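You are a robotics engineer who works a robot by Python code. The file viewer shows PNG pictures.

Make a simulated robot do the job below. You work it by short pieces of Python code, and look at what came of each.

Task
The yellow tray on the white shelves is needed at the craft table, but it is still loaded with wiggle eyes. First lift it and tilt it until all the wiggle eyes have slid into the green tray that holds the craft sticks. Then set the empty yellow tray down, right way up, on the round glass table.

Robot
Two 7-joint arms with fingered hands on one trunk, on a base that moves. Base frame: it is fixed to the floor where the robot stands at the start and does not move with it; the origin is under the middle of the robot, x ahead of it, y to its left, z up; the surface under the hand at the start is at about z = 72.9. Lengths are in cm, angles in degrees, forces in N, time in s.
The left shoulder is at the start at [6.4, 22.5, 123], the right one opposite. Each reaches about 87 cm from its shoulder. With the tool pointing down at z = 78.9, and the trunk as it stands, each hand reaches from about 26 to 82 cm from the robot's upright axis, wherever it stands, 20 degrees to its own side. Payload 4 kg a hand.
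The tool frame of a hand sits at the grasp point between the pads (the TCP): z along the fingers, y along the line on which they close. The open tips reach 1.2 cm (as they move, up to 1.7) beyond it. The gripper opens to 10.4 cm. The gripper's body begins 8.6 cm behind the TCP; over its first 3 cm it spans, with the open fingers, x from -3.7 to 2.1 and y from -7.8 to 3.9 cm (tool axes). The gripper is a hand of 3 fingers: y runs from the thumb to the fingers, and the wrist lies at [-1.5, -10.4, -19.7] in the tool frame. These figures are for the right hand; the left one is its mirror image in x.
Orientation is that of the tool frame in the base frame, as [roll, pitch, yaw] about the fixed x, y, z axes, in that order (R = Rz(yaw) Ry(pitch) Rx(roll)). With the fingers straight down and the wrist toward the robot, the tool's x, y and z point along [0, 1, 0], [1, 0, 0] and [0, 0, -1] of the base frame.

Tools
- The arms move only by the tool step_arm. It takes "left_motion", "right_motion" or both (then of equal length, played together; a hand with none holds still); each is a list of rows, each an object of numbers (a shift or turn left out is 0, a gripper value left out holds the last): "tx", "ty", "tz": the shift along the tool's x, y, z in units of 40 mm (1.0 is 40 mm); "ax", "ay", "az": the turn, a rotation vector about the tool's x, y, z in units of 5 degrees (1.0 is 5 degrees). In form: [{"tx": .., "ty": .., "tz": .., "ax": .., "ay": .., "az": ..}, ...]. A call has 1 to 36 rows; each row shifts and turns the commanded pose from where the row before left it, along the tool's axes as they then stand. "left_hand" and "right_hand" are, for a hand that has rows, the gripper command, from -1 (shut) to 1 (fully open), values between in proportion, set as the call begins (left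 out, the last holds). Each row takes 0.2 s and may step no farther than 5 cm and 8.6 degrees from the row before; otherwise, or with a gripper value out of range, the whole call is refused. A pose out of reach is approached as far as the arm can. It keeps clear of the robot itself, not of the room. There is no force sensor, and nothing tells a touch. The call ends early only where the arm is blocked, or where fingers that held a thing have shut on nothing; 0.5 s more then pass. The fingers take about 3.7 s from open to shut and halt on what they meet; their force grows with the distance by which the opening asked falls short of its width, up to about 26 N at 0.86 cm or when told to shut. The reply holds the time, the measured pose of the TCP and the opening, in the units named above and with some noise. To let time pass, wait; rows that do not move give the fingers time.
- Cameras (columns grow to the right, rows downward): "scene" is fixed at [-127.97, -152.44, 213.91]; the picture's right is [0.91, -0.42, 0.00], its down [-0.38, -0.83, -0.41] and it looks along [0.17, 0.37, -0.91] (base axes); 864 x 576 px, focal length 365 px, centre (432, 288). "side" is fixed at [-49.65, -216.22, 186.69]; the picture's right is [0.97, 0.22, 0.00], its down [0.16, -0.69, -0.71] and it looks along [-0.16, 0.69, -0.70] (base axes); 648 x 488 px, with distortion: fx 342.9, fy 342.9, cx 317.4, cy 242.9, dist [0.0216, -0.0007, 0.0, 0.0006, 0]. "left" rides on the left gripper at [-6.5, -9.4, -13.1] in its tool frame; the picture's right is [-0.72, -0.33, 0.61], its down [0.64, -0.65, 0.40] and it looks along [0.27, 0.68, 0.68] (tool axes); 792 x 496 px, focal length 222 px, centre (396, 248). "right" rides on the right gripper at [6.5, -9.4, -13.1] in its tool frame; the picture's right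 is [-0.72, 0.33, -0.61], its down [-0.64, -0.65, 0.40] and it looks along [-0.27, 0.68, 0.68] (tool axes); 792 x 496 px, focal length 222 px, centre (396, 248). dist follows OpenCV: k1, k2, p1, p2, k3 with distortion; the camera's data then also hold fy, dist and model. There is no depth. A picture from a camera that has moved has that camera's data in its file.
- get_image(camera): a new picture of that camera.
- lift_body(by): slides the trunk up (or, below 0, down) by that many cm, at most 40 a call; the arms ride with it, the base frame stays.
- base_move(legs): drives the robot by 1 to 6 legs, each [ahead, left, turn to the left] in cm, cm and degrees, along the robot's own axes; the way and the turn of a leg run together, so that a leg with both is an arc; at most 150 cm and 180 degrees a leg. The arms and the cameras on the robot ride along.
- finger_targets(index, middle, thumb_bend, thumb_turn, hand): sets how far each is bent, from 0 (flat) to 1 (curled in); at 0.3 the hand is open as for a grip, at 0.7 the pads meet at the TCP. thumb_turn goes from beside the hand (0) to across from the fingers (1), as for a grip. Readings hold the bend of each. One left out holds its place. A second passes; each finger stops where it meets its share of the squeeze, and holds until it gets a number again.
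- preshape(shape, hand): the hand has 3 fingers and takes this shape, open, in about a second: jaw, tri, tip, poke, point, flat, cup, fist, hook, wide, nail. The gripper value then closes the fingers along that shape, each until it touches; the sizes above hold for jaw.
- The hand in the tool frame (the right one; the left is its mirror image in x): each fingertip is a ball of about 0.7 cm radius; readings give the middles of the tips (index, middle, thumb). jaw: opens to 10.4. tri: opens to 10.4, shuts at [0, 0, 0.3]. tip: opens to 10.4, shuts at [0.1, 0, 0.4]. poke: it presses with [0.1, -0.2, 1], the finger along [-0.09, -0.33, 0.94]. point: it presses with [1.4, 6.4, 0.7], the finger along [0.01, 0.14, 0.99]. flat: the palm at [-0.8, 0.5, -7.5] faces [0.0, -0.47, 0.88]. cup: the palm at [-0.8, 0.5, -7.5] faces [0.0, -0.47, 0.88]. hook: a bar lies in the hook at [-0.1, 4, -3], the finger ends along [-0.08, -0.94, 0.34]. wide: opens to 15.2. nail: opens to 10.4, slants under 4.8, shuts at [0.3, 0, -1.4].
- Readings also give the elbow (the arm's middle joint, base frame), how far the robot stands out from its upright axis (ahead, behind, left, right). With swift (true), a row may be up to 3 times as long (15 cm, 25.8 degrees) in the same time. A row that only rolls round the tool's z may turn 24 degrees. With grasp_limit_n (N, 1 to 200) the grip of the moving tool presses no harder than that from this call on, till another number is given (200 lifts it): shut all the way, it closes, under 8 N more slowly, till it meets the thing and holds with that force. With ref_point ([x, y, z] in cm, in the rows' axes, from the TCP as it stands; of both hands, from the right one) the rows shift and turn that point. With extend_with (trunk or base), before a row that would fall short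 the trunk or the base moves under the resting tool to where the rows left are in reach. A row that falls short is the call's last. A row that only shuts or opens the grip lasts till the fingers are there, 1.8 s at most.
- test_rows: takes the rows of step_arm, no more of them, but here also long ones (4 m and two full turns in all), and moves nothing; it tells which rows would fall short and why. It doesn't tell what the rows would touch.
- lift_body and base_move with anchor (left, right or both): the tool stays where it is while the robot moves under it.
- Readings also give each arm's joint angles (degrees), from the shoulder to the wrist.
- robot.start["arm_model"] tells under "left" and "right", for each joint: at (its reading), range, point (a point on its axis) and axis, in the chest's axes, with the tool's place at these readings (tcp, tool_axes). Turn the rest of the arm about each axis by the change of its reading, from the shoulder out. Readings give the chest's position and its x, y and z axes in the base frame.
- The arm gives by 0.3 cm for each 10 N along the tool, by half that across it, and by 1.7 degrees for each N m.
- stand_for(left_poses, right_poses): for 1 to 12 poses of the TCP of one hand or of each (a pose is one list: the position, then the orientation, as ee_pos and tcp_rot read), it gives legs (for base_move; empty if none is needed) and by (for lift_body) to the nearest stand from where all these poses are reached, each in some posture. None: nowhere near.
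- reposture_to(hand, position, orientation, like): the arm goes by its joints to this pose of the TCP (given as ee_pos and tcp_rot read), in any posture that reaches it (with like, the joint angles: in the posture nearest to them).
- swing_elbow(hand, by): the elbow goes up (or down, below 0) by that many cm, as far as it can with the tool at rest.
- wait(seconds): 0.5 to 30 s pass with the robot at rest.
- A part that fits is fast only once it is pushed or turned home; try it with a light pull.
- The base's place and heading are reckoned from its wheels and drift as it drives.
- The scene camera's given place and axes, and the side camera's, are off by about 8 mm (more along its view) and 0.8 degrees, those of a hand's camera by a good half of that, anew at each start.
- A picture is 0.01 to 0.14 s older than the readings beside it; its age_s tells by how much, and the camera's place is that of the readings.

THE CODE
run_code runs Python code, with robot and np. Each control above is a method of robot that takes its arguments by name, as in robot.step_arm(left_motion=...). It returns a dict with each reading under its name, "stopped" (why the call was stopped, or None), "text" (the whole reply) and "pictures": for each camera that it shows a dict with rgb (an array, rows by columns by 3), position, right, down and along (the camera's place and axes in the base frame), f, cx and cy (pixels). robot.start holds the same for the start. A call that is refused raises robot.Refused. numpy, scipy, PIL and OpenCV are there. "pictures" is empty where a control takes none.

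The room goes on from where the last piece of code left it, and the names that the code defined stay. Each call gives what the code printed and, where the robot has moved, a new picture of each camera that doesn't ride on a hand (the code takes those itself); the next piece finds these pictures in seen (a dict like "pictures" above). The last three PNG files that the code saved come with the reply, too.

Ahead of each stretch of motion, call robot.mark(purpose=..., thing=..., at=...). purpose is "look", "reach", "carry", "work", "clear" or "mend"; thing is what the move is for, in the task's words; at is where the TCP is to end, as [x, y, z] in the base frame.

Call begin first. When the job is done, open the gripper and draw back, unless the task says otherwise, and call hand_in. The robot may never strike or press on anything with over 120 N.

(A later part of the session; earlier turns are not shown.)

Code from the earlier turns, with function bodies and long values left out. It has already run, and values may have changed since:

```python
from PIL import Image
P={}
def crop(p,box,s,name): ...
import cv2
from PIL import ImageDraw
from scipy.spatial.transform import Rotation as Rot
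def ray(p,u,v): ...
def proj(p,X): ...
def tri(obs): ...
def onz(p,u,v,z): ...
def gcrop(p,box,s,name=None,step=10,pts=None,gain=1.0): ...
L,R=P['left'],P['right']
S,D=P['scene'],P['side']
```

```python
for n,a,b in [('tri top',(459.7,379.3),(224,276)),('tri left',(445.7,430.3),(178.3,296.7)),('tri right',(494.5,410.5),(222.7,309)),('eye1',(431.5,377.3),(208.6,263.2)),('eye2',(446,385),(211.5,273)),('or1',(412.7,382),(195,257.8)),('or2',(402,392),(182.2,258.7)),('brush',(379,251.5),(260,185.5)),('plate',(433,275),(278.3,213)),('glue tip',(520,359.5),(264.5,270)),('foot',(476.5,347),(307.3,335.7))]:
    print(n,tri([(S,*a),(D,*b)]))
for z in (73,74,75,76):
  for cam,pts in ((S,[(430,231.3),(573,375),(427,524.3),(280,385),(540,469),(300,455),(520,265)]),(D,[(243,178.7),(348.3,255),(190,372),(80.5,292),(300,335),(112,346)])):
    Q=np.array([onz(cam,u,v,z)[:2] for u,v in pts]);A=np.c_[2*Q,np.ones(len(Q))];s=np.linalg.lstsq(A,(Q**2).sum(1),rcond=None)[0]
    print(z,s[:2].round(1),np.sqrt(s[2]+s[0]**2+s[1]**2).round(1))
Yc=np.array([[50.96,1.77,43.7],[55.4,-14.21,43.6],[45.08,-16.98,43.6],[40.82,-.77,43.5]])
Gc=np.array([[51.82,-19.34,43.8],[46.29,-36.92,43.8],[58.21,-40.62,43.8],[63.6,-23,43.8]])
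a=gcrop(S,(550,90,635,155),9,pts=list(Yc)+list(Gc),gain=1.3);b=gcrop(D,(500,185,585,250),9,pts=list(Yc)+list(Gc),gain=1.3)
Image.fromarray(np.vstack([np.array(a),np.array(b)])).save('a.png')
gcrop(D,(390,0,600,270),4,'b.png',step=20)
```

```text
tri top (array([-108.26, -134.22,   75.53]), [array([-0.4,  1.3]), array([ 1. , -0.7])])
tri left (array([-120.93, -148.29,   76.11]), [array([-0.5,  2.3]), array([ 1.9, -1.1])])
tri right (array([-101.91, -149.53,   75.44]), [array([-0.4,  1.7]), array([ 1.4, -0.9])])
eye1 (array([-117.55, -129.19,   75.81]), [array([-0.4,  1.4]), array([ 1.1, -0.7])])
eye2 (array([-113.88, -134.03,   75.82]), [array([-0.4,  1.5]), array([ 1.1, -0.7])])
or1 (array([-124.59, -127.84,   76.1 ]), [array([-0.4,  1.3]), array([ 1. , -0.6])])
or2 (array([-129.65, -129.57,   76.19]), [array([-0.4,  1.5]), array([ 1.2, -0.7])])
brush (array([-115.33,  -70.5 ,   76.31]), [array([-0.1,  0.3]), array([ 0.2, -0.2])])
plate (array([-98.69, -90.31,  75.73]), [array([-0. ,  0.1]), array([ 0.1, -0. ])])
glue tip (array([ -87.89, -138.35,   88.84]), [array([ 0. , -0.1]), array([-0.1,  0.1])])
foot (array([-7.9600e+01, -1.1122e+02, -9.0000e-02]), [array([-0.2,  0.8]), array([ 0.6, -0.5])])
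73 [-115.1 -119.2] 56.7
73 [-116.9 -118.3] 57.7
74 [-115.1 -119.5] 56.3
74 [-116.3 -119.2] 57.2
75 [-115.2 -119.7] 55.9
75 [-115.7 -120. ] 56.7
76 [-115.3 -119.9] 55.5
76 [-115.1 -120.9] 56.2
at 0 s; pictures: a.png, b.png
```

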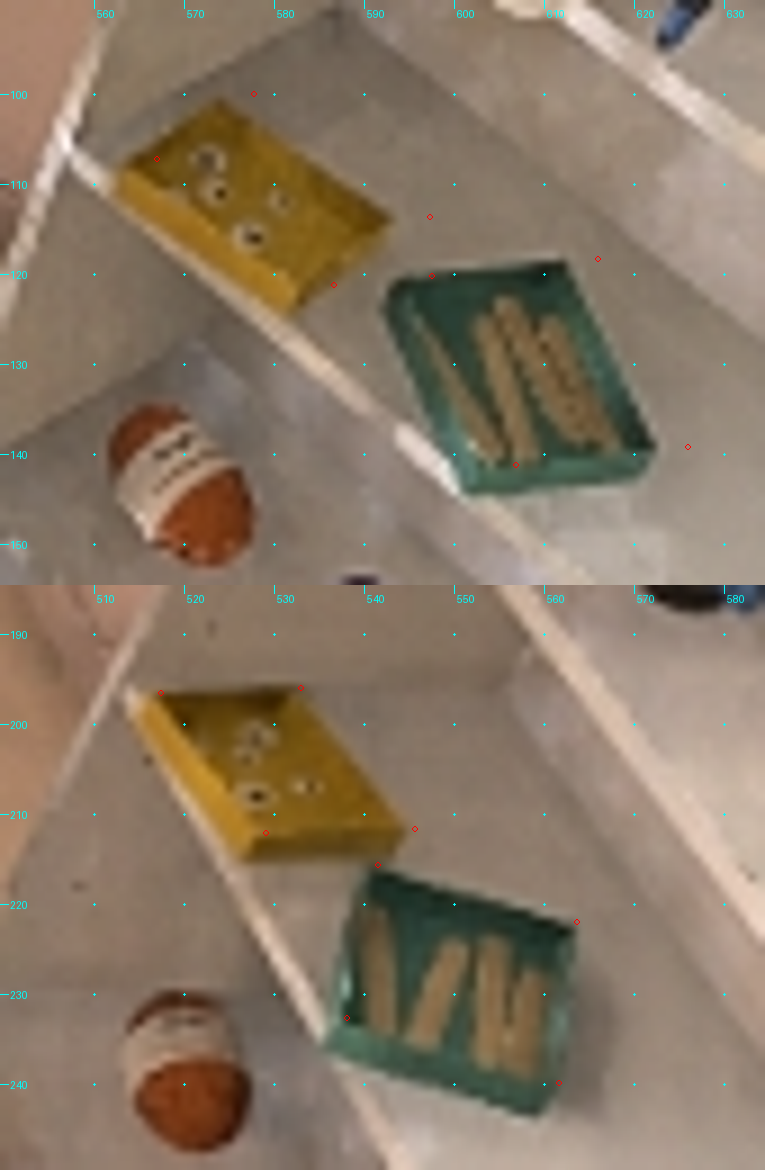

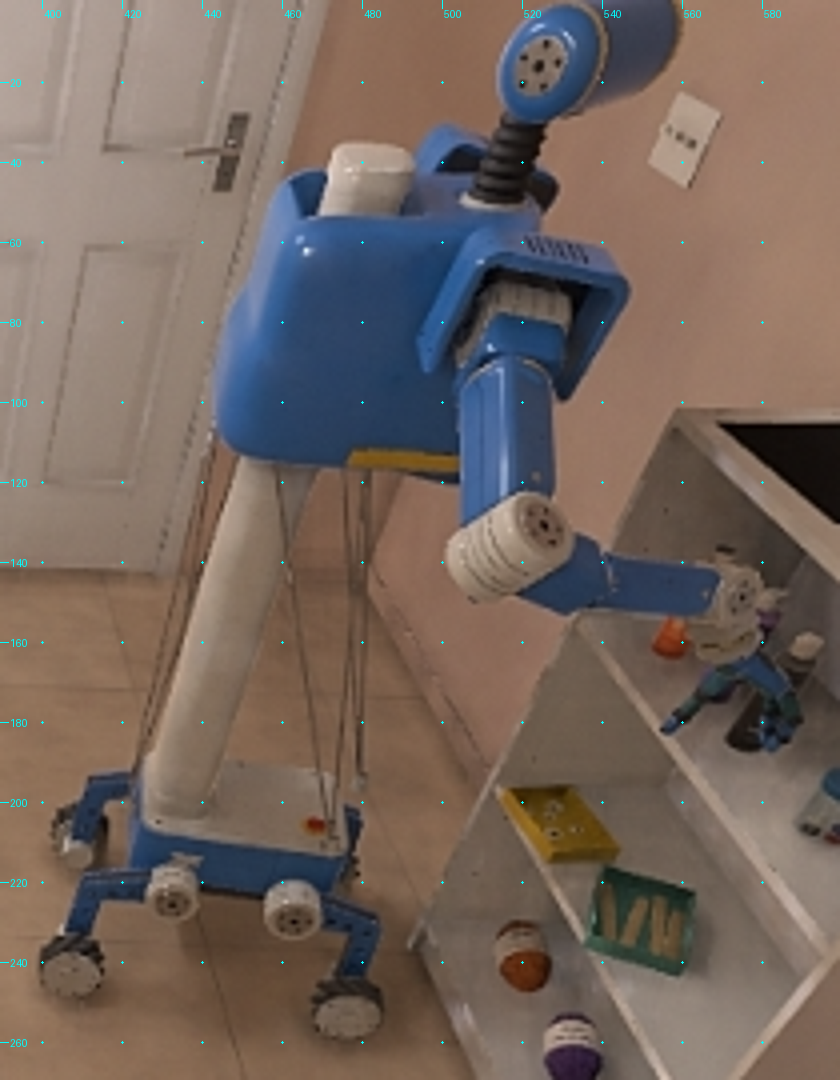

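```python
from scipy.spatial.transform import Slerp
from scipy.optimize import least_squares
AM=robot.start['arm_model']
def rv(ax,deg): 
    ax=np.array(ax,float);return Rot.from_rotvec(ax/np.linalg.norm(ax)*np.radians(deg)).as_matrix()
def fk(h,q):
    m=AM[h];Rm=np.eye(3);t=np.zeros(3);pts=[];axs=[]
    for i in range(7):
        p=np.array(m['point'][i]);a=np.array(m['axis'][i]);pts.append(Rm@p+t);axs.append(Rm@a)
        Ri=rv(a,q[i]-m['at'][i]);t=t+Rm@(p-Ri@p);Rm=Rm@Ri
    return Rm@np.array(m['tcp'])+t,Rm@np.array(m['tool_axes']).T,np.array(pts),np.array(axs)
def ik(h,q,p,Rt,it=40):
    q=np.array(q,float);rg=np.array(AM[h]['range'])
    for _ in range(it):
        x,Rx,pts,axs=fk(h,q)
        e=np.r_[p-x,20*Rot.from_matrix(Rt@Rx.T).as_rotvec()]
        if np.linalg.norm(e)<.02:break
        J=np.vstack([np.cross(axs,x-pts).T,20*axs.T])
        dq=J.T@np.linalg.solve(J@J.T+1*np.eye(6),e)
        q=np.clip(q+np.degrees(dq),rg[:,0],rg[:,1])
    return q,np.linalg.norm(e)
def pose(r,h): return np.array(r[h+'_ee_pos'],float),Rot.from_euler('xyz',r[h+'_tcp_rot'],degrees=True).as_matrix()
def eul(Rm): return Rot.from_matrix(Rm).as_euler('xyz',degrees=True)
Rdown=np.array([[0,1,0],[1,0,0],[0,0,-1]],float).T
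X,Y,Z=np.eye(3)
def seg(a,b,n,ease=False):
    s=Slerp([0,1],Rot.from_matrix([a[1],b[1]]));out=[]
    for i in range(1,n+1):
        t=i/n
        if ease:t=t*t*(3-2*t)
        out.append((a[0]+(b[0]-a[0])*t,s(t).as_matrix()))
    return out
def rows(start,poses):
    p,Rm=start;out=[]
    for q,Q in poses:
        d=Rm.T@(q-p)/4;w=np.degrees(Rot.from_matrix(Rm.T@Q).as_rotvec())/5
        out.append(dict(tx=float(d[0]),ty=float(d[1]),tz=float(d[2]),ax=float(w[0]),ay=float(w[1]),az=float(w[2])));p,Rm=q,Q
    return out
# tray frame: origin bottom centre, x inward (short), y left (long), z up
TW,TL,TH=10.6,16.7,2.6
T0=(np.r_[Yc[:,:2].mean(0),41.0],rv(Z,15))
alpha=25;dl=11.3
g_p=np.array([-TW/2+.1,-TL/2+dl,1.7]);g_R=rv(X,-alpha)@Rdown
def tool_of(T): return T[0]+T[1]@g_p,T[1]@g_R
Gctr=Gc.mean(0);Gyaw=-17.4
nsh=np.array([.986,.165,0]);osh=np.array([41.1,3.5,0]);tsh=np.array([-.165,.986,0])
def pourpose(tilt,yaw,lipxy,zlow,back=5):
    Rm=rv(Z,yaw)@rv(Y,back)@rv(X,tilt)
    lip=np.array([0,-TL/2,TH]);C=np.array([[sx*TW/2,sy*TL/2,z] for sx in(-1,1) for sy in(-1,1) for z in(0,TH)])
    p=np.r_[lipxy,0]-Rm@lip;p[2]+=zlow-(C@Rm.T+p)[:,2].min()
    return p,Rm
hand=[((0,3,-4),2.2),((-.5,2,-8),2.8),((0,-3,-5),2),((-.8,-4.5,-10),3.3),((-.8,0,-10.5),3.2),((-1.5,-7.15,-15.3),4.8),((-1.5,-10.4,-19.7),5.5),((6.5,-9.4,-13.1),2.5)]
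def clear(tp):
    res=[]
    for c,r in hand:
        w=tp[0]+tp[1]@np.array(c);dep=(w-osh)@nsh;lat=(w-osh)@tsh
        up=np.hypot(max(0,-dep),max(0,71-w[2],w[2]-73))-r
        lo=np.hypot(max(0,-dep),max(0,39-w[2],w[2]-43.8))-r
        lf=np.hypot(max(0,-dep-1),max(0,-lat,lat-2))-r
        res.append((up,lo,lf))
    return np.min(res,0).round(1)
path=[tool_of(T0),tool_of((T0[0]+[0,0,5],T0[1]))]
for tilt,yaw,xy in [(0,5,(52,-27)),(20,2,(52,-29)),(40,-2,(52,-29)),(60,-9,(53,-29)),(80,-16,(55,-28.5)),(100,-17,(55.5,-28)),(120,-17,(55.5,-28)),(135,-17,(55.5,-28))]:
    path.append(tool_of(pourpose(tilt,yaw,xy,44.6)))
for tp in path: print(tp[0].round(1),(tp[0]+tp[1]@[-1.5,-10.4,-19.7]).round(1),clear(tp))
r0=robot.start
for bx,dz in [(0,-25),(0,-33),(0,-40),(-12,-40)]:
    print('base',bx,'trunk',dz)
    ch=np.array([bx,0,123+dz]);q=AM['right']['at'];a=pose(r0,'right');a=(a[0]+[bx,0,dz],a[1])
    for tp in path:
        for p,Rm in seg(a,tp,10): q,e=ik('right',q,p-ch,Rm)
        a=tp;print('  ',q.round(0),round(e,1),(fk('right',q)[2][3]+ch).round(0))
```

```text
[42.3 -6.  42.7] [30.4 -2.  61.2] [9.6 0.3 2.7]
[42.3 -6.  47.7] [30.4 -2.  66.2] [6.9 5.3 2.7]
[ 45.8 -16.2  47.2] [ 36.5 -10.   66.5] [2.6 4.6 7.2]
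[ 46.7 -18.3  51. ] [ 38.1 -18.3  71.5] [ 0.8  8.7 11.9]
[ 47.7 -19.6  54. ] [ 38.8 -25.8  73.5] [-0.2 11.6 17.3]
[ 49.7 -22.   56.1] [ 38.8 -32.9  72.2] [ 0.6 13.1 23.7]
[ 51.7 -24.6  56.9] [ 37.9 -38.3  67.8] [ 2.1 12.9 29.9]
[ 51.2 -27.8  56.8] [ 35.9 -43.4  61.3] [ 6.1 11.5 33.6]
[ 50.  -31.4  55.7] [ 34.1 -46.9  53.4] [11.8  7.2 37. ]
[ 49.1 -33.7  54.1] [ 33.3 -47.7  46.9] [16.3  3.4 38.9]
base 0 trunk -25
   [  8.  16. -58.  94. -28. -74.  44.] 0.0 [ 13. -29.  67.]
   [  8.  17. -56. 103. -26. -81.  39.] 0.0 [ 14. -29.  67.]
   [  9.  24. -45. 103. -15. -82.  37.] 0.0 [ 14. -33.  69.]
   [  4.  30. -31. 111.   6. -74.  36.] 0.0 [ 12. -37.  70.]
   [ -0.  34. -19. 113.  27. -65.  36.] 0.0 [ 10. -39.  71.]
   [ -4.  34.  -8. 108.  47. -53.  34.] 0.0 [  7. -40.  71.]
   [ -7.  31.  -1.  98.  71. -42.  23.] 0.0 [  6. -39.  71.]
   [ -7.  23.   9.  84. 102. -48.  -3.] 0.0 [  6. -35.  69.]
   [ -1.  18.  19.  62. 121. -65. -18.] 0.0 [  9. -33.  68.]
   [  9.  19.  24.  35. 131. -82. -26.] 0.0 [ 15. -33.  69.]
base 0 trunk -33
   [ 13.  20. -59. 109. -22. -88.  40.] 0.0 [ 16. -31.  60.]
   [ 14.  20. -57. 116. -20. -95.  36.] 0.0 [ 17. -31.  61.]
   [ 13.  28. -44. 115.  -9. -94.  34.] 0.0 [ 17. -35.  62.]
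   [  8.  32. -27. 122.  11. -87.  35.] 0.0 [ 14. -38.  63.]
   [  2.  32. -11. 123.  30. -79.  35.] 0.0 [ 11. -39.  63.]
   [ -2.  29.   2. 118.  46. -70.  35.] 0.0 [  9. -38.  62.]
   [ -5.  23.  10. 110.  61. -59.  30.] 0.0 [  7. -36.  61.]
   [ -7.  18.  19.  99.  86. -57.  15.] 0.0 [  5. -33.  60.]
   [ -5.  13.  27.  83. 107. -65.   1.] 0.0 [  7. -31.  59.]
   [ -0.  11.  33.  67. 118. -74.  -5.] 0.0 [  9. -30.  59.]
base 0 trunk -40
   [ 19.  23. -59. 119. -15. -99.  39.] 0.0 [ 20. -32.  55.]
   [  22.   22.  -56.  125.  -13. -107.   35.] 0.0 [ 21. -31.  55.]
   [  19.   30.  -42.  124.   -3. -106.   33.] 0.0 [ 20. -36.  57.]
   [ 13.  32. -22. 129.  16. -99.  34.] 0.0 [ 17. -38.  57.]
   [  8.  29.  -5. 129.  33. -93.  35.] 0.0 [ 15. -37.  56.]
   [  4.  24.   9. 124.  45. -86.  36.] 0.0 [ 12. -36.  54.]
   [  1.  17.  20. 118.  56. -76.  35.] 0.0 [ 10. -32.  53.]
   [ -2.  11.  29. 109.  75. -70.  26.] 0.0 [  8. -30.  52.]
   [ -2.   6.  37.  96.  94. -72.  16.] 0.0 [  8. -28.  51.]
   [  1.   4.  42.  84. 106. -76.  10.] 0.0 [ 10. -26.  51.]
base -12 trunk -40
   [ 32.  22. -54. 100.  -3. -89.  38.] 0.0 [ 15. -30.  59.]
   [ 35.  22. -51. 106.  -0. -95.  35.] 0.0 [ 16. -30.  60.]
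   [ 34.  29. -42. 101.   7. -95.  33.] 0.0 [ 16. -34.  61.]
   [ 30.  33. -25. 105.  23. -90.  33.] 0.0 [ 14. -37.  61.]
   [ 26.  32. -11. 104.  37. -84.  34.] 0.0 [ 12. -38.  60.]
   [ 22.  30.   1. 100.  47. -76.  36.] 0.0 [ 10. -37.  59.]
   [ 18.  24.  11.  95.  57. -66.  35.] 0.0 [  8. -35.  57.]
   [ 14.  19.  21.  87.  75. -61.  24.] 0.0 [  6. -33.  55.]
   [ 15.  14.  31.  74.  94. -65.  11.] 0.0 [  6. -31.  54.]
   [ 17.  12.  38.  61. 106. -70.   3.] 0.0 [  7. -30.  54.]
at 0 s; pictures: none, as the robot has not moved
```

```python
alpha=22;dl=10.3
g_p=np.array([-TW/2+.1,-TL/2+dl,1.7]);g_R=rv(X,-alpha)@Rdown
Gp=tool_of(T0);print(Gp[0],eul(Gp[1]))
def bez(P_,t):
    P_=[np.array(p,float) for p in P_]
    while len(P_)>1:P_=[a+(b-a)*t for a,b in zip(P_[:-1],P_[1:])]
    return P_[0]
def curve(a,ctrl,b,n):
    s=Slerp([0,1],Rot.from_matrix([a[1],b[1]]));out=[]
    for i in range(1,n+1):
        t=i/n;t=.5*t+.5*t*t*(3-2*t)
        out.append((bez([a[0]]+list(ctrl)+[b[0]],t),s(t).as_matrix()))
    return out
aR=pose(r0,'right');aL=pose(r0,'left')
bR=(np.array([36,-17,80.]),Gp[1]);bL=(np.array([29,24,77.]),rv(Z,-35)@rv(Y,-20)@Rdown)
pR=curve(aR,[(37,-36,81)],bR,10);pL=curve(aL,[],bL,10)
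print(robot.test_rows(left_motion=rows(aL,pL),right_motion=rows(aR,pR))['text'])
for h,pp in(('right',pR),('left',pL)):
    q=AM[h]['at']
    for p,Rm in pp:q,e=ik(h,q,p-[0,0,123],Rm)
    print(h,q.round(0),e,(fk(h,q)[2][[3,5]]+[0,0,123]).round(0))
for tp in pR: print(tp[0].round(1),clear(tp))
for dz in range(0,-30,-4): print(dz,clear((bR[0]+[0,0,dz],bR[1])))
def camof(h,tp):
    s=1 if h=='right' else -1
    p0,R0=pose(r0,h);c=P[h]
    return dict(position=tp[0]+tp[1]@R0.T@(c['position']-p0),right=tp[1]@R0.T@c['right'],down=tp[1]@R0.T@c['down'],along=tp[1]@R0.T@c['along'],f=c['f'],cx=c['cx'],cy=c['cy'])
c=camof('left',(bL[0]-[0,0,28],bL[1]));print(c['position'],[proj(c,x).round(0) for x in list(Yc)+list(Gc)])
c=camof('right',(bR[0]-[0,0,28],bR[1]));print(c['position'],[proj(c,x).round(0) for x in list(Yc)+list(Gc)])
```

```text
[42.53748857 -7.00980367 42.7       ] [180.  22. 105.]
every row is in reach
left fingertips at the last pose, as now bent (base frame): [[33.1, 20.5, 78.8], [34.2, 21.8, 78.7], [24.4, 27.3, 74.8]]
right fingertips at the last pose, as now bent (base frame): [[41.3, -14.9, 79.7], [41.8, -16.4, 80.2], [30.1, -18.4, 80.0]]
right [ -4.  39. -48. 133. -18. -83.  35.] 0.0004468584547959081 [[  7. -41.  97.]
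 [ 24. -14.  99.]]
left [-35.  64. -27. 124. -24.  -4.  58.] 0.0008023208634947654 [[ -5.  50. 111.]
 [ 16.  35.  92.]]
[ 44.7 -38.2  80.7] [ 9.5 38.7 32.7]
[ 43.3 -37.5  80.7] [ 9.6 38.8 32. ]
[ 41.8 -36.2  80.7] [ 9.9 38.8 31. ]
[ 40.3 -34.3  80.7] [10.2 38.9 29.5]
[ 39.  -31.9  80.7] [10.4 38.9 27.6]
[ 37.9 -29.   80.6] [10.6 38.9 25.4]
[ 37.  -25.7  80.4] [10.5 38.7 23. ]
[ 36.5 -22.4  80.3] [10.4 38.5 20.4]
[ 36.2 -19.4  80.1] [10.1 38.3 17.2]
[ 36. -17.  80.] [ 9.9 38.1 14.7]
0 [ 9.9 38.1 14.7]
-4 [ 6.5 34.1 14.7]
-8 [ 4.  30.2 14.7]
-12 [ 3.4 26.3 14.7]
-16 [ 3.9 22.3 14.7]
-20 [ 4.7 18.5 14.7]
-24 [ 6.8 14.7 14.7]
-28 [ 9.3 10.9 14.7]
[14.43151339 26.39132301 58.01408189] [array([421., 189.]), array([444., 145.]), array([485., 116.]), array([466., 166.]), array([465., 124.]), array([517.,  64.]), array([481.,  86.]), array([439., 135.])]
[23.95089451 -8.8695596  61.65482241] [array([339.,  96.]), array([397., 208.]), array([370., 251.]), array([280., 116.]), array([399., 245.]), array([421., 357.]), array([446., 323.]), array([429., 237.])]
at 0 s; pictures: scene, side
```

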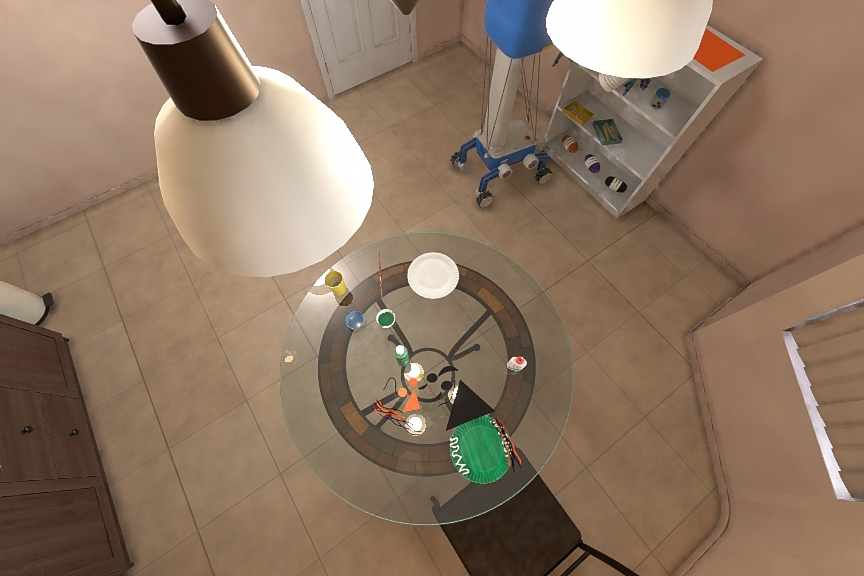

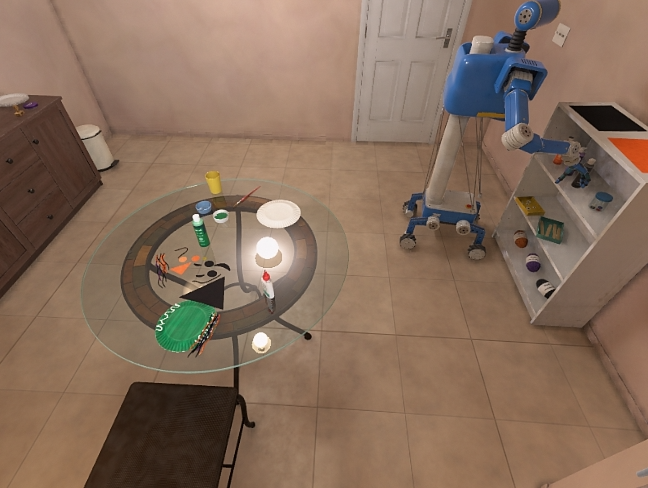

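```python
bL=(np.array([29,22,75.]),rv(Z,-33)@rv(Y,-16)@Rdown);pL=curve(aL,[],bL,10)
robot.mark(purpose='reach',thing='yellow tray',at=Gp[0].round(1).tolist())
r=robot.step_arm(left_motion=rows(aL,pL),right_motion=rows(aR,pR),right_hand=-0.35)
print(r['text'])
SN=[dict(r=r0,left=P['left'],right=P['right'])]
def snap(save='c.png'):
    d={}
    for c in('left','right'):
        x=robot.get_image(camera=c);d[c]=x['pictures'][c]
    d['r']=x if 'right_ee_pos' in x else r
    SN.append(d)
    if save:Image.fromarray(np.vstack([d['left']['rgb'],d['right']['rgb']])).save(save)
    return d
s1=snap('a.png')
if r['stopped'] is None and np.linalg.norm(pose(r,'right')[0]-bR[0])<1:
    r=robot.lift_body(by=-28);print(r['text'])
    s2=snap('b.png')
```

```text
time_s: 3.3
left_ee_pos: [28.99, 22.3, 75.05]
left_tcp_rot: [163.8, 0.1, 57.3]
left_finger_gap: 10.36
left_shape: jaw
left_bend: [0.3, 0.3, 0.3, 0.97]
left_fingertips: [[-0.54, 5.75, 0.2], [1.1, 5.87, 0.41], [0.0, -5.88, 0.24]]
left_joint angles: [-29.2, 62.8, -34.2, 124.4, -20.1, -12.7, 53.8]
left_elbow: [-3.39, 49.56, 108.67]
right_ee_pos: [35.81, -16.78, 80.09]
right_tcp_rot: [179.9, 22.1, 105.1]
right_finger_gap: 3.37
right_shape: jaw
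right_bend: [0.57, 0.57, 0.57, 1.0]
right_fingertips: [[0.62, 2.34, 0.39], [-1.11, 2.47, 0.38], [-0.02, -2.39, 0.27]]
right_joint angles: [-4.4, 38.3, -48.4, 133.5, -18.3, -83.9, 34.8]
right_elbow: [6.58, -40.5, 96.37]
left joints allow a turn about the tool's z of: [270.0, -100.0]
right joints allow a turn about the tool's z of: [80.0, -290.0]
trunk travel left (down, up): [-64.5, 29.5]
robot x, y, heading: [-0.31, 0.32, -0.1]
stands out: [41.9, 30.5, 57.8, 48.3]
chest position: [0.12, 0.11, 123.01]
chest axes: [[1.0, 0.0, -0.0006], [0.0, 1.0, -0.0005], [0.0006, 0.0005, 1.0]]
time_s: 7.1
left_ee_pos: [29.12, 22.17, 47.13]
left_tcp_rot: [163.8, 0.1, 57.3]
left_finger_gap: 10.36
left_shape: jaw
left_bend: [0.3, 0.3, 0.3, 0.97]
left_fingertips: [[-0.54, 5.75, 0.2], [1.1, 5.87, 0.41], [0.0, -5.88, 0.24]]
left_joint angles: [-29.0, 63.5, -34.7, 124.9, -21.9, -13.1, 56.0]
left_elbow: [-3.14, 49.69, 80.67]
right_ee_pos: [35.83, -16.95, 52.35]
right_tcp_rot: [179.8, 22.1, 105.1]
right_finger_gap: 3.37
right_shape: jaw
right_bend: [0.57, 0.57, 0.57, 1.0]
right_fingertips: [[0.62, 2.34, 0.39], [-1.11, 2.47, 0.38], [-0.02, -2.39, 0.27]]
right_joint angles: [-4.3, 38.5, -48.5, 134.0, -18.2, -84.3, 34.8]
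right_elbow: [6.56, -41.1, 68.83]
trunk travel left (down, up): [-36.5, 57.5]
robot x, y, heading: [-0.31, 0.32, -0.1]
stands out: [41.8, 30.5, 58.0, 48.4]
chest position: [0.11, 0.03, 94.65]
chest axes: [[1.0, 0.0, -0.0006], [0.0, 1.0, -0.0006], [0.0006, 0.0006, 1.0]]
at 7 s; pictures: scene, side, a.png, b.png
```

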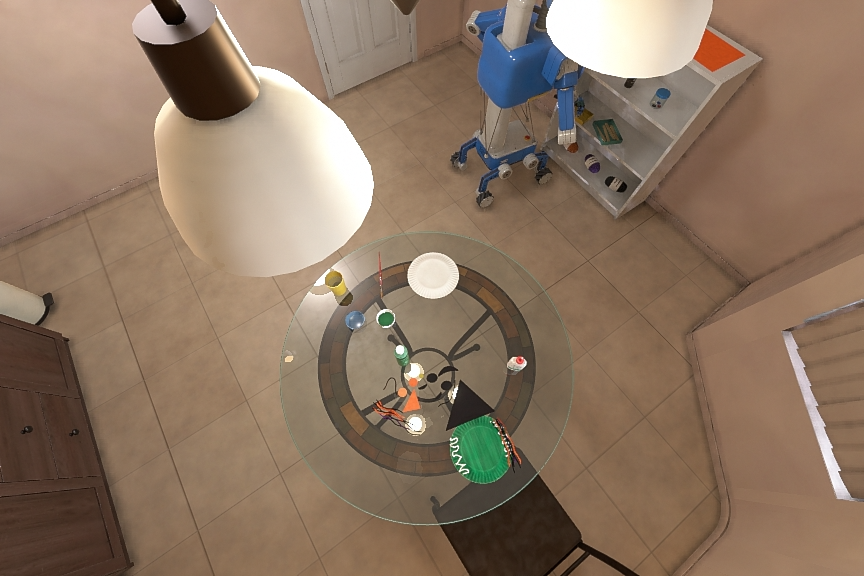

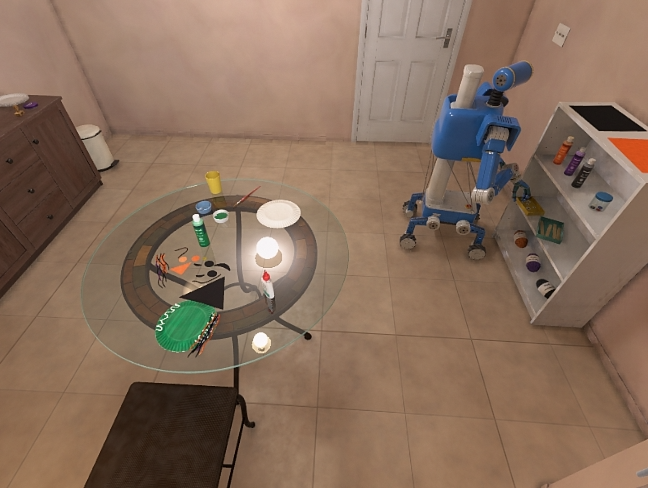

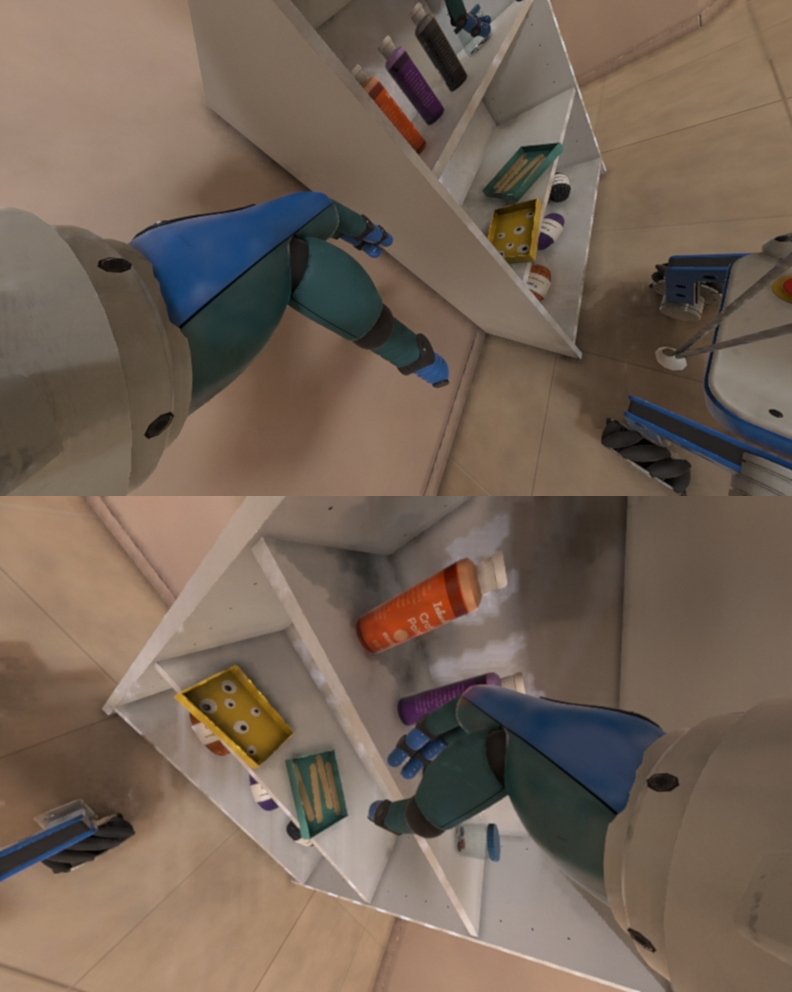

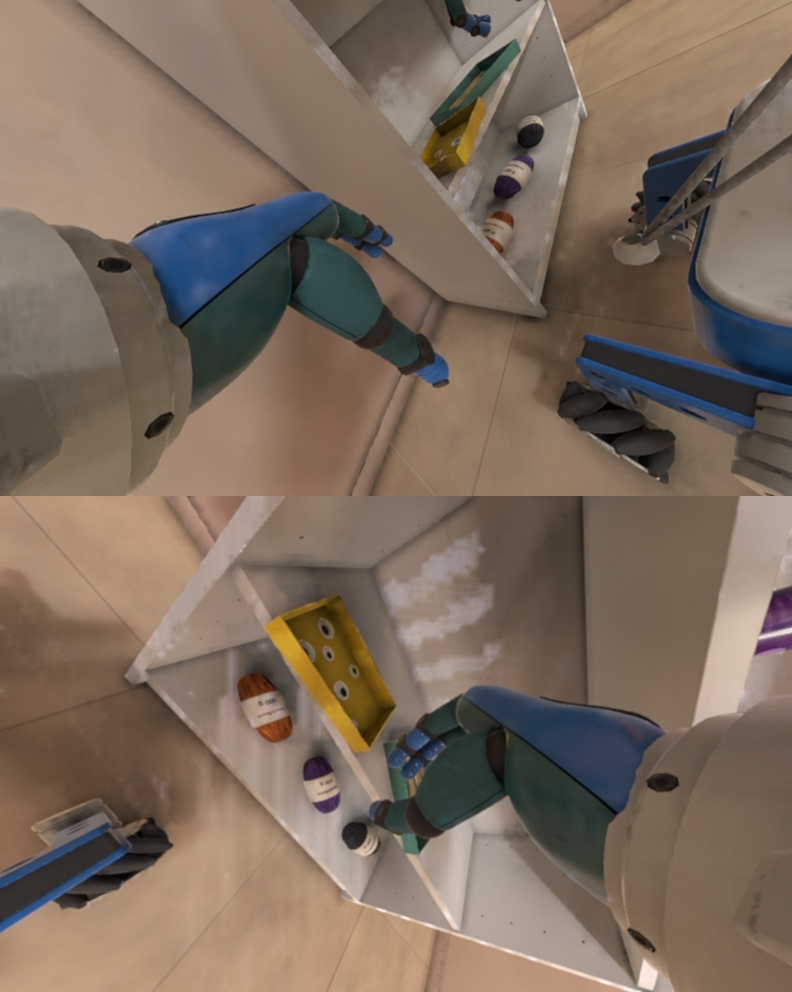

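```python
print(s2['r'].keys())
def traypts(T):
    return [T[0]+T[1]@np.array([sx*TW/2,sy*TL/2,z]) for z in(TH,0) for sx,sy in((1,1),(1,-1),(-1,-1),(-1,1))]
def tips(rr,h='right'):
    p,Rm=pose(rr,h);return [p+Rm@np.array(t) for t in rr[h+'_fingertips']]
gcrop(s2['right'],(250,85,450,345),5,'a.png',gain=1.4,pts=traypts(T0)+tips(s2['r'])+list(Gc))
gcrop(s1['right'],(165,155,365,355),6,'b.png',gain=1.4,pts=traypts(T0)+list(Gc))
gcrop(s2['left'],(410,0,540,190),7,'c.png',gain=1.4,pts=traypts(T0)+tips(s2['r'])+list(Gc))
```

```text
dict_keys(['stopped', 'text', 'time_s', 'left_ee_pos', 'left_tcp_rot', 'left_finger_gap', 'left_shape', 'left_bend', 'left_fingertips', 'left_joint angles', 'left_elbow', 'right_ee_pos', 'right_tcp_rot', 'right_finger_gap', 'right_shape', 'right_bend', 'right_fingertips', 'right_joint angles', 'right_elbow', 'trunk travel left (down, up)', 'robot x, y, heading', 'stands out', 'chest position', 'chest axes', 'pictures'])
at 7 s; pictures: a.png, b.png, c.png
```

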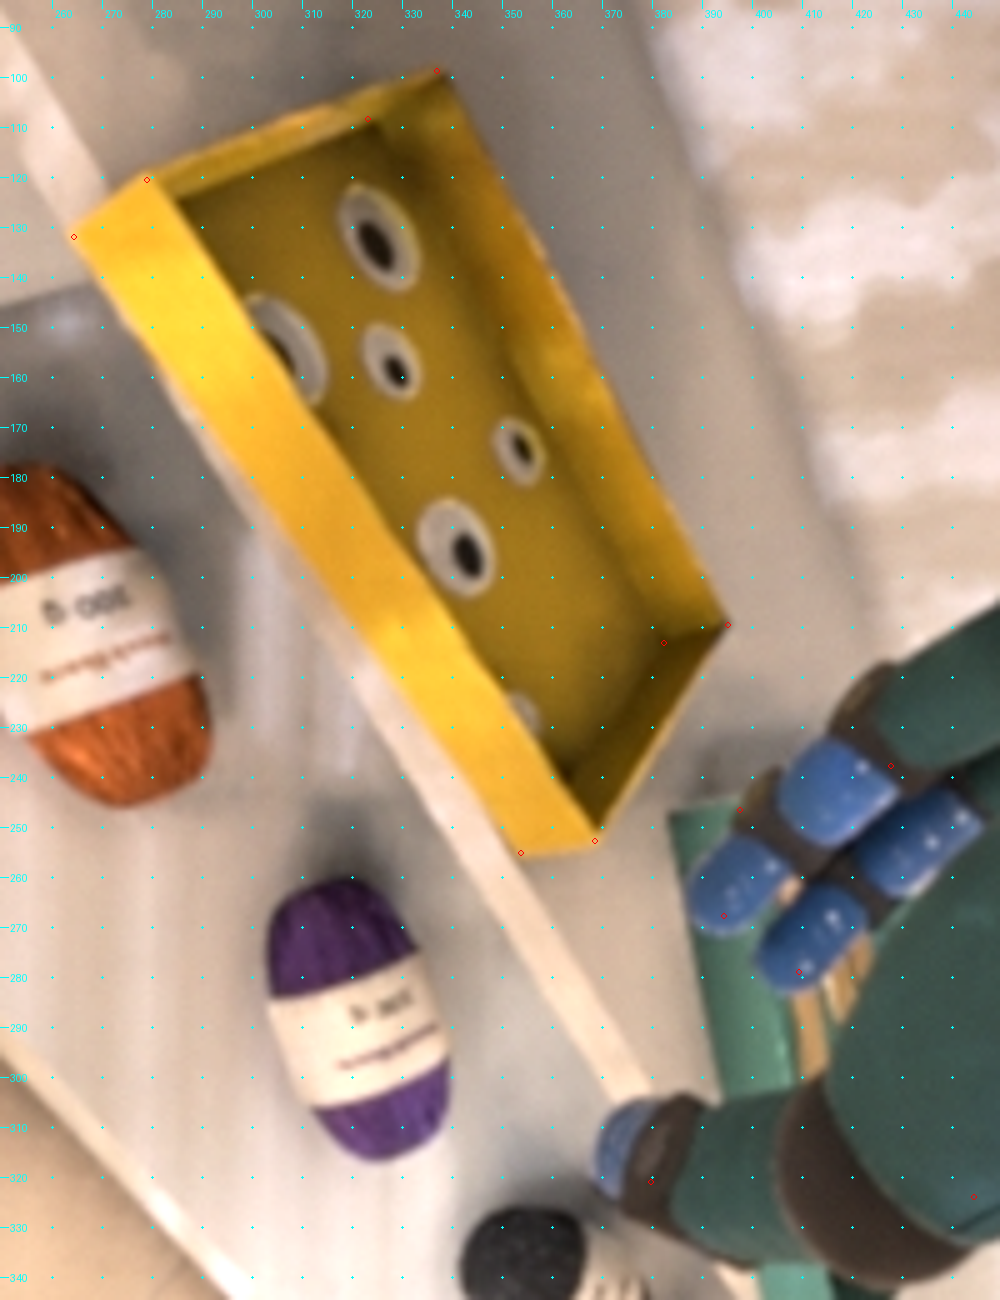

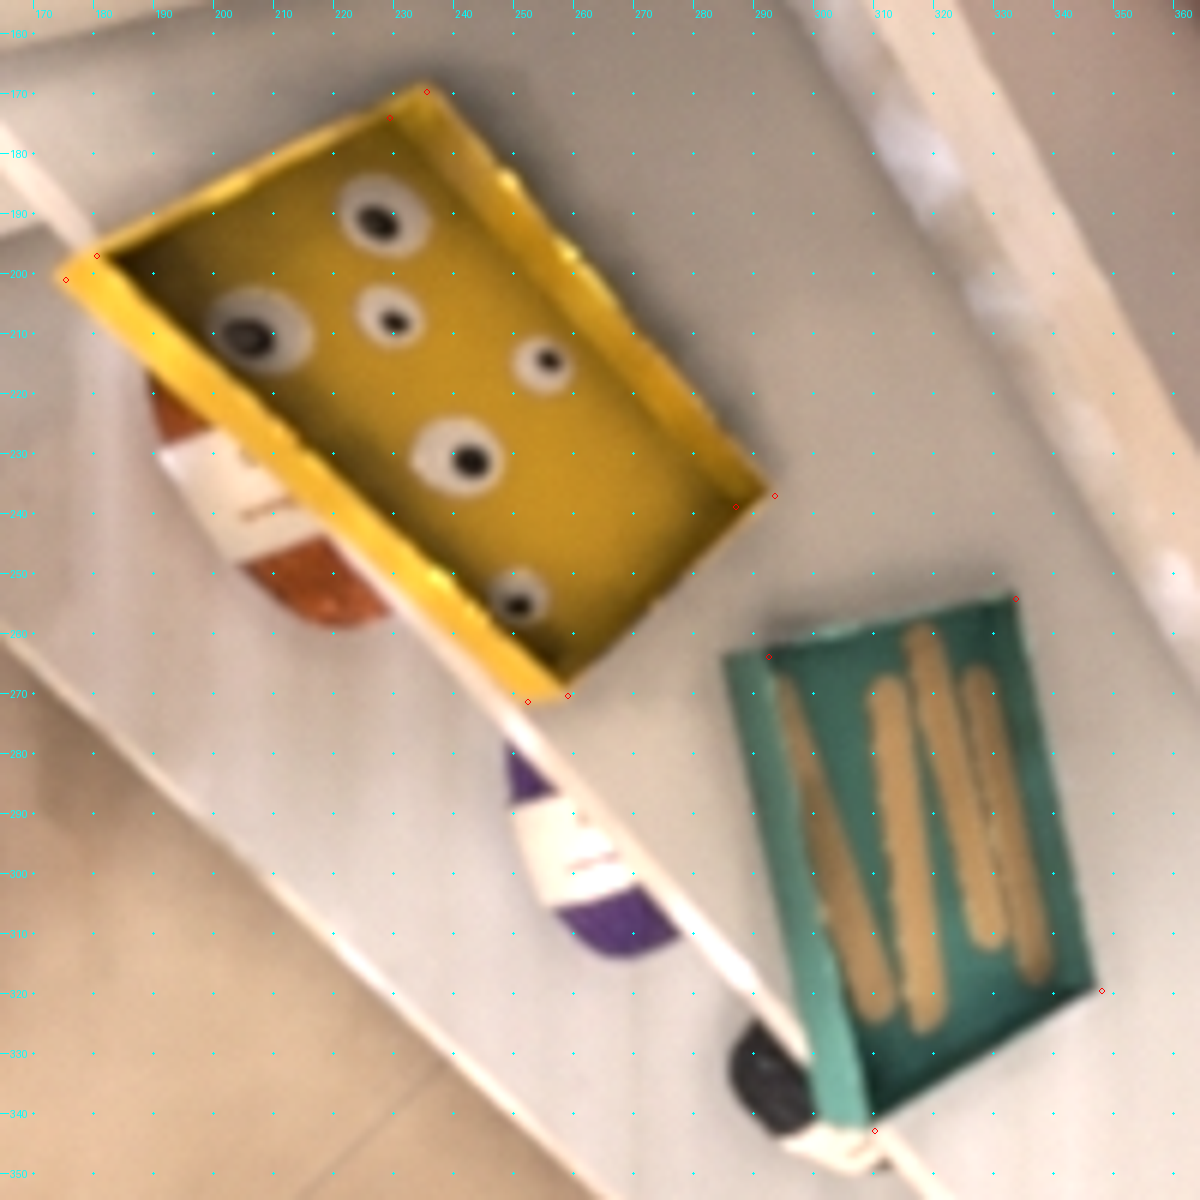

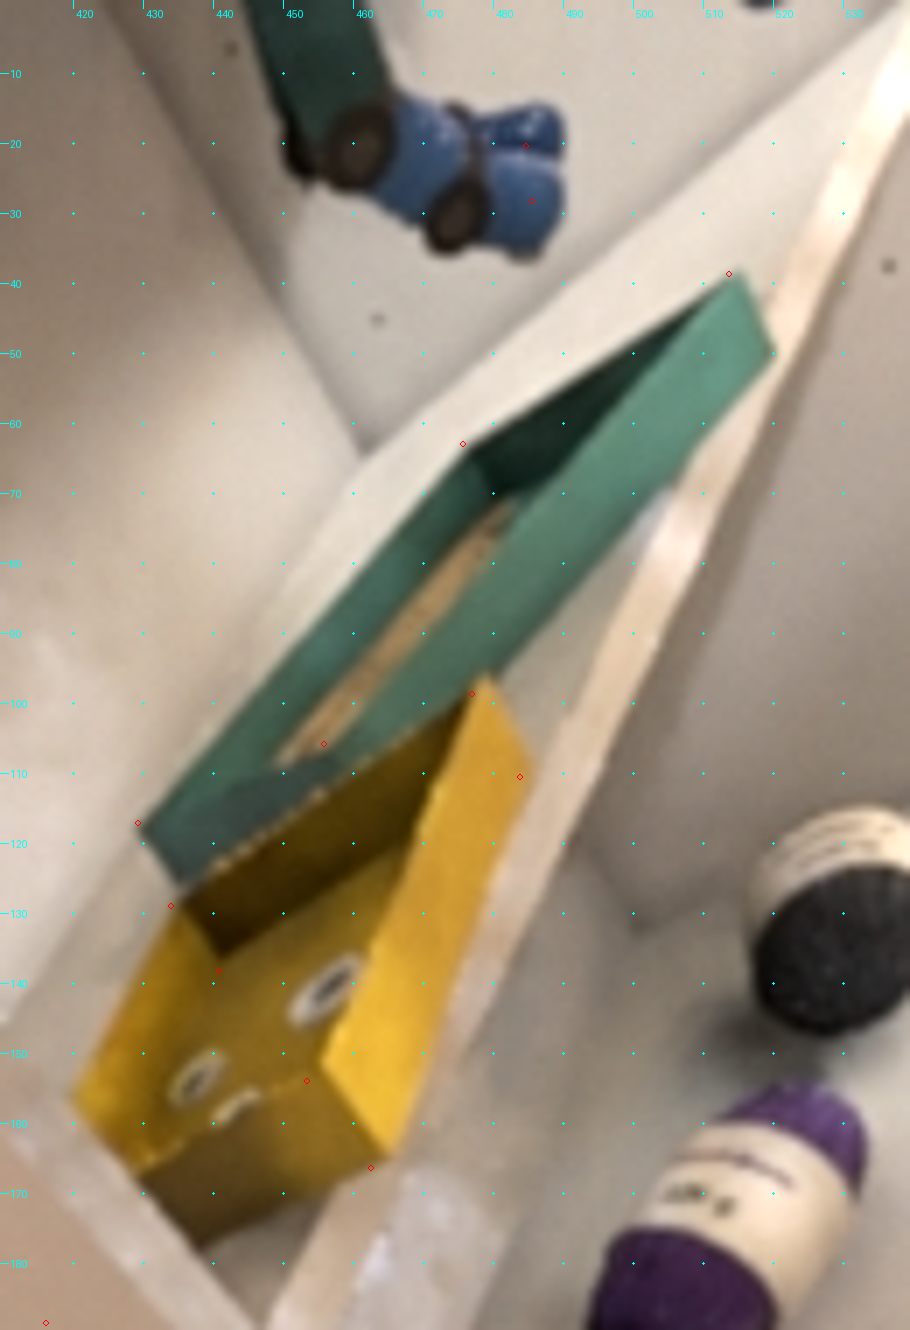

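```python
# corner index: 0 BL,1 BR,2 FR,3 FL (top), 4..7 bottom
OBS=[(0,'left','Y',0,457,254.5),(0,'left','Y',1,503.3,197.7),(0,'left','Y',2,550.3,213.5),(0,'left','Y',3,494.3,281.5),(0,'left','Y',6,553,220),(0,'left','Y',7,499.5,286),
(0,'right','Y',0,76.5,176),(0,'right','Y',1,201,227.7),(0,'right','Y',2,158,277.5),(0,'right','Y',6,159.5,283),
(1,'right','Y',0,236,167.8),(1,'right','Y',1,293,236),(1,'right','Y',2,259,269.7),(1,'right','Y',3,179.7,196.3),(1,'right','Y',7,173.6,200.3),(1,'right','Y',6,251.5,271.8),
(2,'right','Y',0,338,97.8),(2,'right','Y',1,395.7,209.5),(2,'right','Y',2,369,253.3),(2,'right','Y',3,279,119.5),(2,'right','Y',7,264,131),(2,'right','Y',6,353.8,255.7),
(2,'left','Y',1,434.7,128.2),(2,'left','Y',2,479,96),(2,'left','Y',3,455.5,152),(2,'left','Y',7,465,164.8),(2,'left','Y',6,486,108.7),
(0,'left','G',0,509.7,155),(0,'left','G',1,603,98.4),(0,'left','G',2,650,130.3),(0,'left','G',3,534.5,188.7),(0,'left','G',6,647.8,141.5),(0,'left','G',7,536,195.7),
(0,'right','G',3,208.5,257.5),(0,'right','G',2,270.5,336),(0,'right','G',1,322,296.5),(0,'right','G',6,267.5,338.3),
(1,'right','G',0,333.5,252.7),(1,'right','G',1,347.5,319),(1,'right','G',2,309,342.2),(1,'right','G',3,291.5,262.5),(1,'right','G',7,285,264),(1,'right','G',6,301.5,342),
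(2,'right','G',7,383,247.7),
(2,'left','G',0,429,118),(2,'left','G',1,476.3,63.4),(2,'left','G',2,515,38),(2,'left','G',6,520.3,49.7),(2,'left','G',3,457,107.5)]
def corr(c,x):
    B=np.array([c['right'],c['down'],c['along']]).T;B2=B@Rot.from_rotvec(np.radians(x[3:6])).as_matrix()
    d=dict(c);d.update(position=c['position']+B@x[:3],right=B2[:,0],down=B2[:,1],along=B2[:,2]);return d
def box(x):
    Rm=rv(Z,x[3]);return [x[:3]+Rm@np.array([sx*x[4]/2,sy*x[5]/2,z]) for z in(x[6],0) for sx,sy in((1,1),(1,-1),(-1,-1),(-1,1))]
def res(x):
    C={'left':x[14:20],'right':x[20:26]};B={'Y':box(x[:7]),'G':box(x[7:14])};e=[]
    for i,c,t,k,u,v in OBS:e+=list((proj(corr(SN[i][c],C[c]),B[t][k])-[u,v])/.7)
    tp=tips(s2['r'])
    e+=list((proj(corr(s2['right'],C['right']),tp[0])-[394,265])/2)+list((proj(corr(s2['right'],C['right']),tp[1])-[408,276])/2)
    for c in C.values():e+=list(c[:3]/.3)+list(c[3:]/.3)
    e.append((x[2]-x[9])/.02)
    return e
x0=np.r_[T0[0],15,TW,TL,TH,Gctr[:2],41,-17.4,12.4,18.4,2.8,np.zeros(12)]
sol=least_squares(res,x0);x=sol.x;np.set_printoptions(suppress=True,linewidth=150)
print(x[:7].round(2),x[7:14].round(2),x[14:].round(2),np.sqrt(np.mean(sol.fun**2)),sep='\n');print(np.sqrt(np.diag(np.linalg.inv(sol.jac.T@sol.jac))).round(2))
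CC={'left':x[14:20],'right':x[20:26]};XY=x[:7].copy();XG=x[7:14].copy()
p,Rm=pose(s2['r'],'right');cl=corr(s2['left'],CC['left'])
for n,u,v,xx in [('tip',484.5,29,.6),('tip low',484.5,36.7,.6),('tip front',490.3,28,.6),('DIP',474.5,31,1.35),('DIP low',474,36,1.35),('PIP',460.5,21,1.5),('PIP low',460,26.5,1.5)]:
    o,d=ray(cl,u,v);o=Rm.T@(o-p);d=Rm.T@d;print(n,(o+d*(xx-o[0])/d[0]).round(2))
cam=lambda i,c:corr(SN[i][c],CC[c])
for e in [((510.6,237.6),(127.2,243),(243,231.3),(342.7,195.7)),((477.3,256.2),(86,206),(227.3,191.7),(324.7,133.3)),((491.4,251.3),(97.5,222.8),(230,208.2),(328.5,158.5)),((490.4,232.8),(140.6,220.3),(255.8,214.5),(353.8,174))]:
    Xe=tri([(cam(0,'left'),*e[0]),(cam(0,'right'),*e[1]),(cam(1,'right'),*e[2]),(cam(2,'right'),*e[3])])[0];print(Xe,(rv(Z,-XY[3])@(Xe-XY[:3])).round(2))
for u,v in [(207.5,209.5),(228.5,190.5),(229.5,207.3),(255,215.2),(240.7,230.7),(250.7,254)]:print((rv(Z,-XY[3])@(onz(cam(1,'right'),u,v,XY[2]+.35)-XY[:3])).round(2))
```

```text
[47.76 -7.72 41.   15.17 10.79 16.8   2.67]
[ 54.96 -30.17  41.   -17.27  12.78  18.72   2.51]
[-0.01 -0.04  0.03 -0.01  0.04  0.08 -0.12  0.25 -0.23 -0.04  0.15 -0.32]
0.5065507151628917
[0.1  0.1  0.11 0.19 0.07 0.06 0.06 0.13 0.11 0.11 0.24 0.11 0.07 0.09 0.17 0.15 0.21 0.15 0.18 0.13 0.09 0.11 0.18 0.16 0.1  0.11]
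tip [0.6  2.47 0.41]
tip low [0.6  2.95 1.27]
tip front [0.6  1.86 0.89]
DIP [ 1.35  3.29 -0.8 ]
DIP low [ 1.35  3.66 -0.32]
PIP [ 1.5   3.89 -3.26]
PIP low [ 1.5   4.29 -2.79]
[47.16 -9.41 41.29] [-1.02 -1.47  0.29]
[48.46 -1.56 41.39] [2.29 5.76 0.39]
[47.33 -4.57 41.32] [0.41 3.15 0.32]
[51.2  -7.19 41.32] [ 3.46 -0.39  0.32]
[-2.88  4.87  0.35]
[2.51 5.84 0.35]
[0.33 3.33 0.35]
[ 3.11 -0.38  0.35]
[-1.34 -1.13  0.35]
[-3.24 -5.66  0.35]
at 7 s; pictures: none, as the robot has not moved
```

```python
TW,TL,TH=10.7,16.7,2.6
T0=(XY[:3].copy(),rv(Z,XY[3]))
g_p=np.array([-TW/2+.1,1.9,1.82]);Gp=tool_of(T0);print(Gp[0])
a=pose(s2['r'],'right')
pR=curve(a,[Gp[0]+[-1,-1.5,8],Gp[0]+[0,0,6.5]],Gp,12)
for tp in pR:print((T0[1].T@(tp[0]-Gp[0])).round(1),clear(tp))
t=robot.test_rows(right_motion=rows(a,pR));print(t['text'])
if 'every row is in reach' in t['text']:
    robot.mark(purpose='reach',thing='yellow tray',at=Gp[0].round(1).tolist())
    r=robot.step_arm(right_motion=rows(a,pR));print(r['text'])
    s=snap(None)
    gcrop(cam(-1,'right'),(250,130,530,400),4,'a.png',gain=1.3,pts=traypts(T0)+tips(s['r']),step=20)
    gcrop(cam(-1,'left'),(400,20,560,190),6,'b.png',gain=1.4,pts=traypts(T0)+tips(s['r']))
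    print([(T0[1].T@(t-T0[0])).round(2) for t in tips(s['r'])])
```

```text
[42.19719916 -7.25956557 42.82301038]
[-7.6 -6.7  9.3] [ 8.7 10.7 13.4]
[-6.3 -5.6  9. ] [ 8.2 10.  11.7]
[-4.9 -4.3  8.6] [ 7.9  9.3 10. ]
[-3.6 -3.2  8. ] [7.8 8.6 8.4]
[-2.5 -2.2  7.4] [7.3 7.9 7.1]
[-1.6 -1.4  6.6] [7.1 7.2 6.1]
[-0.9 -0.8  5.7] [7.2 6.2 5.4]
[-0.5 -0.4  4.6] [7.5 5.1 4.9]
[-0.2 -0.2  3.4] [7.8 3.9 4.6]
[-0.1 -0.1  2.1] [8.2 2.7 4.5]
[-0. -0.  1.] [8.9 1.5 4.4]
[0. 0. 0.] [9.4 0.5 4.4]
every row is in reach
right fingertips at the last pose, as now bent (base frame): [[44.4, -6.1, 42.1], [44.8, -7.7, 42.7], [39.9, -7.9, 42.4]]
time_s: 9.9
left_ee_pos: [29.03, 22.21, 46.96]
left_tcp_rot: [163.8, 0.1, 57.3]
left_finger_gap: 10.36
left_shape: jaw
left_bend: [0.3, 0.3, 0.3, 0.97]
left_fingertips: [[-0.54, 5.75, 0.2], [1.1, 5.87, 0.41], [0.0, -5.88, 0.24]]
left_joint angles: [-28.9, 63.3, -34.8, 124.5, -22.0, -12.9, 55.9]
left_elbow: [-3.15, 49.61, 80.88]
right_ee_pos: [42.1, -7.21, 42.74]
right_tcp_rot: [180.0, 22.2, 105.1]
right_finger_gap: 3.37
right_shape: jaw
right_bend: [0.58, 0.57, 0.57, 1.0]
right_fingertips: [[0.59, 2.32, 0.52], [-1.11, 2.47, 0.38], [-0.02, -2.39, 0.27]]
right_joint angles: [6.4, 19.4, -54.8, 102.7, -24.2, -76.2, 40.0]
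right_elbow: [12.68, -30.67, 64.28]
right joints allow a turn about the tool's z of: [60.0, -240.0]
trunk travel left (down, up): [-36.5, 57.5]
robot x, y, heading: [-0.31, 0.32, -0.1]
stands out: [48.2, 30.5, 57.9, 37.7]
chest position: [-0.0, 0.07, 95.07]
chest axes: [[1.0, 0.0, -0.0007], [0.0, 1.0, -0.0011], [0.0007, 0.0011, 1.0]]
[array([-3.01,  2.32,  1.03]), array([-2.86,  0.8 ,  1.8 ]), array([-7.72,  1.86,  1.49])]
at 10 s; pictures: scene, side, a.png, b.png
```

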